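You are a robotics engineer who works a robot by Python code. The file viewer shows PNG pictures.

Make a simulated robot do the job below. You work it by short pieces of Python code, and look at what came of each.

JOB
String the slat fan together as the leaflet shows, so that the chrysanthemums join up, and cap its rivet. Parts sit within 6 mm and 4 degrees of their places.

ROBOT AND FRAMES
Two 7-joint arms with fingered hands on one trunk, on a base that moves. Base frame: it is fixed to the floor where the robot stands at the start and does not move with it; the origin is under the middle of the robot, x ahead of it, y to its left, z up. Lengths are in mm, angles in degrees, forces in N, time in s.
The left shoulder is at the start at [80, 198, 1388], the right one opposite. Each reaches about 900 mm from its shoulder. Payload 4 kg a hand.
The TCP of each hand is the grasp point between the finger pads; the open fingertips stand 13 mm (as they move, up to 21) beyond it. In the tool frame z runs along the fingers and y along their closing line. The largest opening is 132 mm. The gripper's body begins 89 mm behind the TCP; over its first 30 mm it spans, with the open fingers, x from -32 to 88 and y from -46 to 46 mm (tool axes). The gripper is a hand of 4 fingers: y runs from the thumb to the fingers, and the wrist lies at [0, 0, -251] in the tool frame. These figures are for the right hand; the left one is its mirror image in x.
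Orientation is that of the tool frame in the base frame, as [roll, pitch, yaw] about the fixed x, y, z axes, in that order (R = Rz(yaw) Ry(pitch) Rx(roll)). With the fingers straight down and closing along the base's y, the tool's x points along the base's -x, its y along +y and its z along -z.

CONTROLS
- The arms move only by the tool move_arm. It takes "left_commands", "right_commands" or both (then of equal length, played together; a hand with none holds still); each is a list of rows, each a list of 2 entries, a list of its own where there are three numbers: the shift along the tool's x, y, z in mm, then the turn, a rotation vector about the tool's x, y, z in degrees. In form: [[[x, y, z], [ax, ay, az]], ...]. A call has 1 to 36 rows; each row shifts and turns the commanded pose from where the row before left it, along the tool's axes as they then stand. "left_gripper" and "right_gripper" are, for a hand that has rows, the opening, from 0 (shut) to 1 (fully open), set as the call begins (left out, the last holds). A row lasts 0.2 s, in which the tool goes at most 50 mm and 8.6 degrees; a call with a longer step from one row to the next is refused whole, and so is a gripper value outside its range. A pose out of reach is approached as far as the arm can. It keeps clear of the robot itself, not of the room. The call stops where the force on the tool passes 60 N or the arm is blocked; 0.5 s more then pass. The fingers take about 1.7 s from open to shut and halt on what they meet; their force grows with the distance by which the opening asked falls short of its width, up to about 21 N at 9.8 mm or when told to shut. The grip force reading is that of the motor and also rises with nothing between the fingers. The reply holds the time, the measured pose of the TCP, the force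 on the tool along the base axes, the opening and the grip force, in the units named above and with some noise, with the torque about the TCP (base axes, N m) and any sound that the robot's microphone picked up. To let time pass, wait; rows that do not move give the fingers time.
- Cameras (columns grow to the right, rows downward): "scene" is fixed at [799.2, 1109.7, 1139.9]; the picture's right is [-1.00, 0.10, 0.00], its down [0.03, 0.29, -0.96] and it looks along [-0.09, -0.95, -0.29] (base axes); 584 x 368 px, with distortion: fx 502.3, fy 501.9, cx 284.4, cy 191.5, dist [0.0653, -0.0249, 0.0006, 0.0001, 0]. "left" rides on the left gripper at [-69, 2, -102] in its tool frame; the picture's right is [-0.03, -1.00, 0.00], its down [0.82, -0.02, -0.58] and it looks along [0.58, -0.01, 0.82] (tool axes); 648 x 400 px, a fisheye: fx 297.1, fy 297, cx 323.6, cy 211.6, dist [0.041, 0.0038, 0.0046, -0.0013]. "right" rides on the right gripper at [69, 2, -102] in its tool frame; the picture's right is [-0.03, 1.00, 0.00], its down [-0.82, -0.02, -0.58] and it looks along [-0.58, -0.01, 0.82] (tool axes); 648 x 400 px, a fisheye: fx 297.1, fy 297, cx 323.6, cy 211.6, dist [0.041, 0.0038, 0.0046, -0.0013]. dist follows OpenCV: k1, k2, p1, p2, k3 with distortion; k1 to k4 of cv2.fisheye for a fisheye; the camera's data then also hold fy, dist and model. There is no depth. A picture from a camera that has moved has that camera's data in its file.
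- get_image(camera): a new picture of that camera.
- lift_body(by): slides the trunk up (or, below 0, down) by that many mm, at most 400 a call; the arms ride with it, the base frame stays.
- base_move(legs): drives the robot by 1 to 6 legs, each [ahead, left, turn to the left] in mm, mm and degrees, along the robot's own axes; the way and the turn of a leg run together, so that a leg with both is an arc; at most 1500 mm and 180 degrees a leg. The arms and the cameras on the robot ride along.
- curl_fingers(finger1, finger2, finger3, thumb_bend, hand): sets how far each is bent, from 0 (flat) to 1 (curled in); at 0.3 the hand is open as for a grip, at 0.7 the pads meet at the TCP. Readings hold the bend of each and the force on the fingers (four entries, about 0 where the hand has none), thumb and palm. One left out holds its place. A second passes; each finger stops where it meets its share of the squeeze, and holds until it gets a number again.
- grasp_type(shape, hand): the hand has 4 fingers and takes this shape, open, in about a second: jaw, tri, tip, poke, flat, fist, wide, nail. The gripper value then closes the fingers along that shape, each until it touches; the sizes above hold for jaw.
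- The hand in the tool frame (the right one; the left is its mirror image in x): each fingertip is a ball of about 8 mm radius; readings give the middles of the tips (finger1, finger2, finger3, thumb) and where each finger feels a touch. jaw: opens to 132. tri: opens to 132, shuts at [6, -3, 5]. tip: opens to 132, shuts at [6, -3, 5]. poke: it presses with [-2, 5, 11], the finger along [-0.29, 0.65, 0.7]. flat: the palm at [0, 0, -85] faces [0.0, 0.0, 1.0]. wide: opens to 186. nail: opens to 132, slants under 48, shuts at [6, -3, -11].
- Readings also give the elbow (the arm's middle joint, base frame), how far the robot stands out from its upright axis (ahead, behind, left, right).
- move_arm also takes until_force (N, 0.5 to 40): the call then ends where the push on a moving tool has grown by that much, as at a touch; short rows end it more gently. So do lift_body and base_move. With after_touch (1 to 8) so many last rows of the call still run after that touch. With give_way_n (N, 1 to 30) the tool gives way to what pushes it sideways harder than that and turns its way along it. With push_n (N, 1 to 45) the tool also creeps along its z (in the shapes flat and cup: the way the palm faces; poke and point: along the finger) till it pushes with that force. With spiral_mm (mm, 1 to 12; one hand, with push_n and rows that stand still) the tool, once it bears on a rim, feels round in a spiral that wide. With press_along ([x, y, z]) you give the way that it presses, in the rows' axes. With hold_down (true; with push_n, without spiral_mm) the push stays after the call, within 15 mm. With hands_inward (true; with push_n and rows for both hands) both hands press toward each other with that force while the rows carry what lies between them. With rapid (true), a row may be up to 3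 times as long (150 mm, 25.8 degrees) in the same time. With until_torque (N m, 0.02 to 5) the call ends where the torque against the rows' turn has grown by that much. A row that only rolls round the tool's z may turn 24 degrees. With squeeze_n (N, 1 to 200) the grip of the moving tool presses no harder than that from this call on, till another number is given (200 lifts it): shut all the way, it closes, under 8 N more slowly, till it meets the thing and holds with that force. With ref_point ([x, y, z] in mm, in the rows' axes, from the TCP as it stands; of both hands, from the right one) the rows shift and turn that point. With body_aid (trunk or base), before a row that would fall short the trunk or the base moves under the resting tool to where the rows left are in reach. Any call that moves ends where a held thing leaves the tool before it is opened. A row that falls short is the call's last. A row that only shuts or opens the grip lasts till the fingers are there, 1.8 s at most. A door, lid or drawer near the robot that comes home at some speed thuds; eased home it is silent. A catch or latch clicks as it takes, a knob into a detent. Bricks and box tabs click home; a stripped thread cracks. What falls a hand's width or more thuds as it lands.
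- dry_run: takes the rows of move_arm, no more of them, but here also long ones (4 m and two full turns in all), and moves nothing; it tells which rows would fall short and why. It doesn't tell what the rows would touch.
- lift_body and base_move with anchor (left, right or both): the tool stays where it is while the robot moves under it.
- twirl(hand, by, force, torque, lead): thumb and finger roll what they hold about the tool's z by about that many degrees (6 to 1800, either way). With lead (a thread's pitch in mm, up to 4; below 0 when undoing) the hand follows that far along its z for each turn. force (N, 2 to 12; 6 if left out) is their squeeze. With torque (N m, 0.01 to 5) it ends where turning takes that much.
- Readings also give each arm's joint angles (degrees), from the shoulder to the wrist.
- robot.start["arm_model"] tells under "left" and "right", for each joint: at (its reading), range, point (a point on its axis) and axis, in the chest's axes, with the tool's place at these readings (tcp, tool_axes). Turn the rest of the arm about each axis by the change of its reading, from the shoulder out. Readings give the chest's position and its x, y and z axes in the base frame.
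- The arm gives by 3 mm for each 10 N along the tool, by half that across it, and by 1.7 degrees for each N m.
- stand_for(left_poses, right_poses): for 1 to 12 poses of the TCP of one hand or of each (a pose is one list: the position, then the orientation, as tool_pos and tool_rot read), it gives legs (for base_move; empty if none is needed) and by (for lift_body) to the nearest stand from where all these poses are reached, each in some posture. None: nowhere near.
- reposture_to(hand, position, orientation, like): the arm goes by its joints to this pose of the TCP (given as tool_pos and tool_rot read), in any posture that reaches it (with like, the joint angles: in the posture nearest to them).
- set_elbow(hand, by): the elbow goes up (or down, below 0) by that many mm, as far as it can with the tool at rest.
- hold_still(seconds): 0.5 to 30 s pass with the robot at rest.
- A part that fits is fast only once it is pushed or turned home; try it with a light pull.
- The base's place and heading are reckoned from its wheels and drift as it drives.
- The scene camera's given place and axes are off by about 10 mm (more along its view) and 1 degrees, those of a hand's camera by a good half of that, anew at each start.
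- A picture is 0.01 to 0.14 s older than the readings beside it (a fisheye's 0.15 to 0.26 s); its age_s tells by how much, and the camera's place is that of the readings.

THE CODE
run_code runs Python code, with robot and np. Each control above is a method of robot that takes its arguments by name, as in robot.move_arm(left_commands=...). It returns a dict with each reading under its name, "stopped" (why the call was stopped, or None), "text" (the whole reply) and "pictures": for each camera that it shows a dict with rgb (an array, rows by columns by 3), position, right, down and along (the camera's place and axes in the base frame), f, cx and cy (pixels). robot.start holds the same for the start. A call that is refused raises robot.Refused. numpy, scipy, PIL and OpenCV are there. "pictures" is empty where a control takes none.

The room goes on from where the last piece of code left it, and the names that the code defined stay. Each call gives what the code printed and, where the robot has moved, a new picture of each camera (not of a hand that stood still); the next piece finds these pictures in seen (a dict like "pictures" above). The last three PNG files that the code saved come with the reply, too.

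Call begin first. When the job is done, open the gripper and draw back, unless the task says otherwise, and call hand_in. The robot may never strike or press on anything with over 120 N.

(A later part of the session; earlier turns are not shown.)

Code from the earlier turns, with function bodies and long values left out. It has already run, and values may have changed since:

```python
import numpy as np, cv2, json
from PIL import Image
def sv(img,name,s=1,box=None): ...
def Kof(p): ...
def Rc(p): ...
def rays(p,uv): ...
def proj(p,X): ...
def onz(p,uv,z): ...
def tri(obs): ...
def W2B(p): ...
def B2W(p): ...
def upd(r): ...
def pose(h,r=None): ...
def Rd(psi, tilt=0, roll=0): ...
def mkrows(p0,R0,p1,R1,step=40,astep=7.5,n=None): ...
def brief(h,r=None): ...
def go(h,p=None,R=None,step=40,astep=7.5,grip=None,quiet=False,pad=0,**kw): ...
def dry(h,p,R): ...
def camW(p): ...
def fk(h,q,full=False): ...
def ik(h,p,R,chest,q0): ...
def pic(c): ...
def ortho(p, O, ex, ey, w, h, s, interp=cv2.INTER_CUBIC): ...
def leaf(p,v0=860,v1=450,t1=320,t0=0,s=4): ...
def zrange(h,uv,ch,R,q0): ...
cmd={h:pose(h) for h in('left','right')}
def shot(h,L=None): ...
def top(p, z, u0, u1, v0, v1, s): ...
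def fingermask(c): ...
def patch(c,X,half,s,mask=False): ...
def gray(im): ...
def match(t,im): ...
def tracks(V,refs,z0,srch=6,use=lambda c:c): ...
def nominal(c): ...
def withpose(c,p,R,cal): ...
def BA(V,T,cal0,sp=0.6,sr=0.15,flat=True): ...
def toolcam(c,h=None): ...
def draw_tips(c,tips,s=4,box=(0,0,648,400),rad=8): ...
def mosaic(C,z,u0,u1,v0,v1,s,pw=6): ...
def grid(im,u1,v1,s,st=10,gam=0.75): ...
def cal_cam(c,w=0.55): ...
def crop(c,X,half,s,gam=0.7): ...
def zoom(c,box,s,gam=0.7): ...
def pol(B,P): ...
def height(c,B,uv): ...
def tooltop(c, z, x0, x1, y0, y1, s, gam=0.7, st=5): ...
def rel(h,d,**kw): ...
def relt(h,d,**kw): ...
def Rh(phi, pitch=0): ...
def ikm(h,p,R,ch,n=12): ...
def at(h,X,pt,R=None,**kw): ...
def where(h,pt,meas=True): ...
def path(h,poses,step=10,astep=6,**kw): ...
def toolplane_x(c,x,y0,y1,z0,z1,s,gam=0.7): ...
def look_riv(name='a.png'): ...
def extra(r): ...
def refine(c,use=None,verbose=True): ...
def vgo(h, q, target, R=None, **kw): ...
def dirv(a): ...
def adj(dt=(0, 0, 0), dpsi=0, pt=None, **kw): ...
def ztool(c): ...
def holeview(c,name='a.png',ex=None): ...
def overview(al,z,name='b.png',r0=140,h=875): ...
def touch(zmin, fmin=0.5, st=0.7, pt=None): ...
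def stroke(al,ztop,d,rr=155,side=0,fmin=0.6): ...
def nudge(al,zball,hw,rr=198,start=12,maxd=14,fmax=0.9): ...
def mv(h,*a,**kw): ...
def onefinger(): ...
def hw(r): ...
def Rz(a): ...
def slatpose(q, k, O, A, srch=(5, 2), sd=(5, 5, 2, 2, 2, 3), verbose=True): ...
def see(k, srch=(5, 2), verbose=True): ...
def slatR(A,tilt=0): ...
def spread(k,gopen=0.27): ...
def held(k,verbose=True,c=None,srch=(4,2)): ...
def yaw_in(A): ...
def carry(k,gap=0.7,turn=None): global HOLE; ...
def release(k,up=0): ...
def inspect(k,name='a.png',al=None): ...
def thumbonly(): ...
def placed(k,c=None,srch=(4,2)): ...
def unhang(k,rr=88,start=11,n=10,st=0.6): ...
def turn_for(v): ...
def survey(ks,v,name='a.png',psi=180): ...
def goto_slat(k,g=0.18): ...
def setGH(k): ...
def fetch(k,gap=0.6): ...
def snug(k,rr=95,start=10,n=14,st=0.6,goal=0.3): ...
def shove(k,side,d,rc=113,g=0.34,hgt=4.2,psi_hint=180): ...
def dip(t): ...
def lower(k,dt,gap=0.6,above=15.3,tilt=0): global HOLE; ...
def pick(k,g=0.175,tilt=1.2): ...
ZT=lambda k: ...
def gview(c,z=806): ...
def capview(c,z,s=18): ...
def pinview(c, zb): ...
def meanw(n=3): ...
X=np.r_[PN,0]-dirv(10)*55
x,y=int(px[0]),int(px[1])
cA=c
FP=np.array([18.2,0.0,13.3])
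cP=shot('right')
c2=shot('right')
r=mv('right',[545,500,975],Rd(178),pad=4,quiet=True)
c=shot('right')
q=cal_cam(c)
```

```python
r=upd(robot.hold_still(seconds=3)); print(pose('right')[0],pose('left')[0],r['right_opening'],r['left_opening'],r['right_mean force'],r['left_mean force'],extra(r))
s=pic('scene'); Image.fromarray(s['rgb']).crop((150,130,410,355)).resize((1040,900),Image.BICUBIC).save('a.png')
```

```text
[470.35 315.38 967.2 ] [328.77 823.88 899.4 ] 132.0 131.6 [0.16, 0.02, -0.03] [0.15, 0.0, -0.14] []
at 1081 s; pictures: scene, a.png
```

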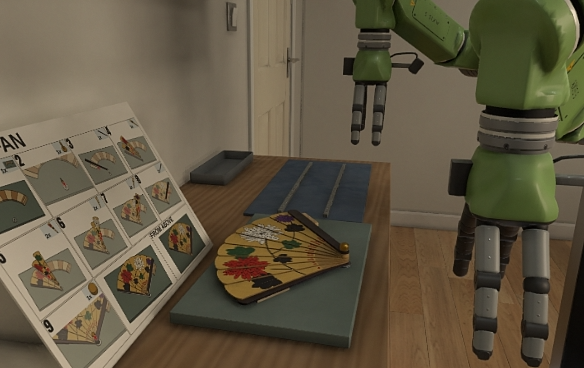

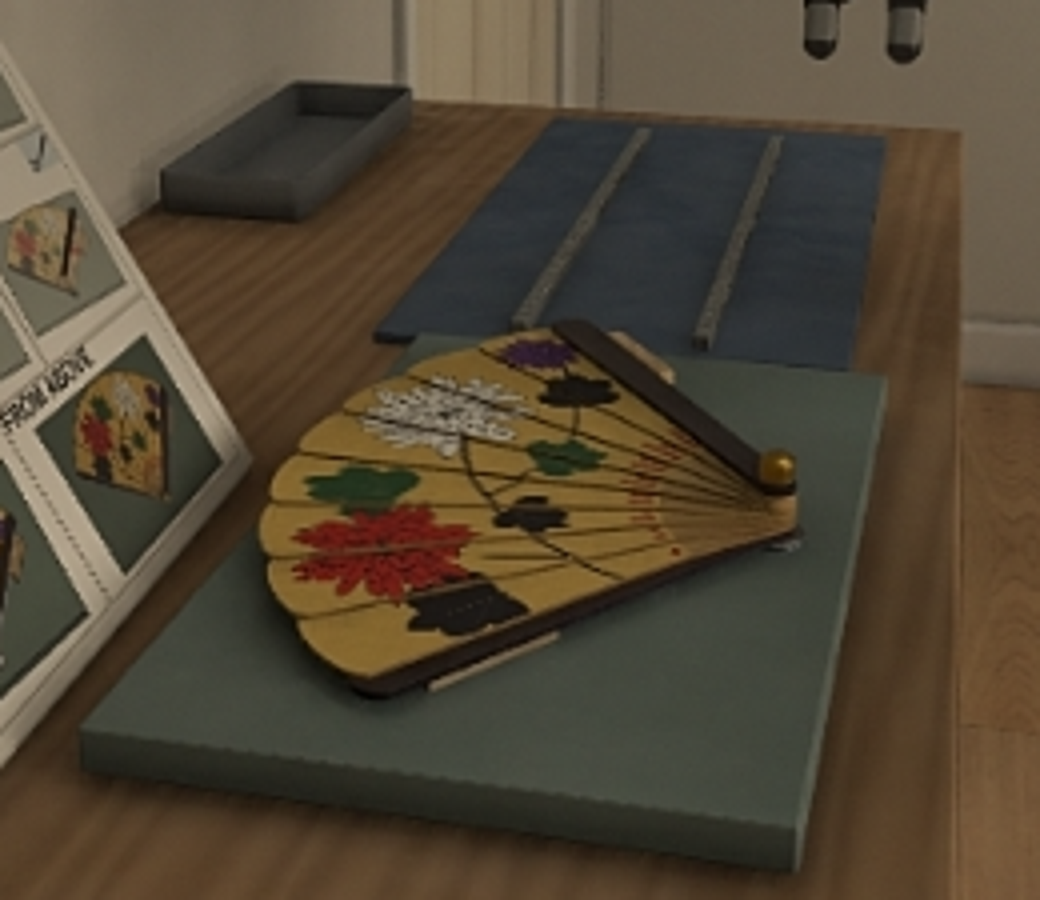

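Request:
hand_in()

```text
Handed in.
```

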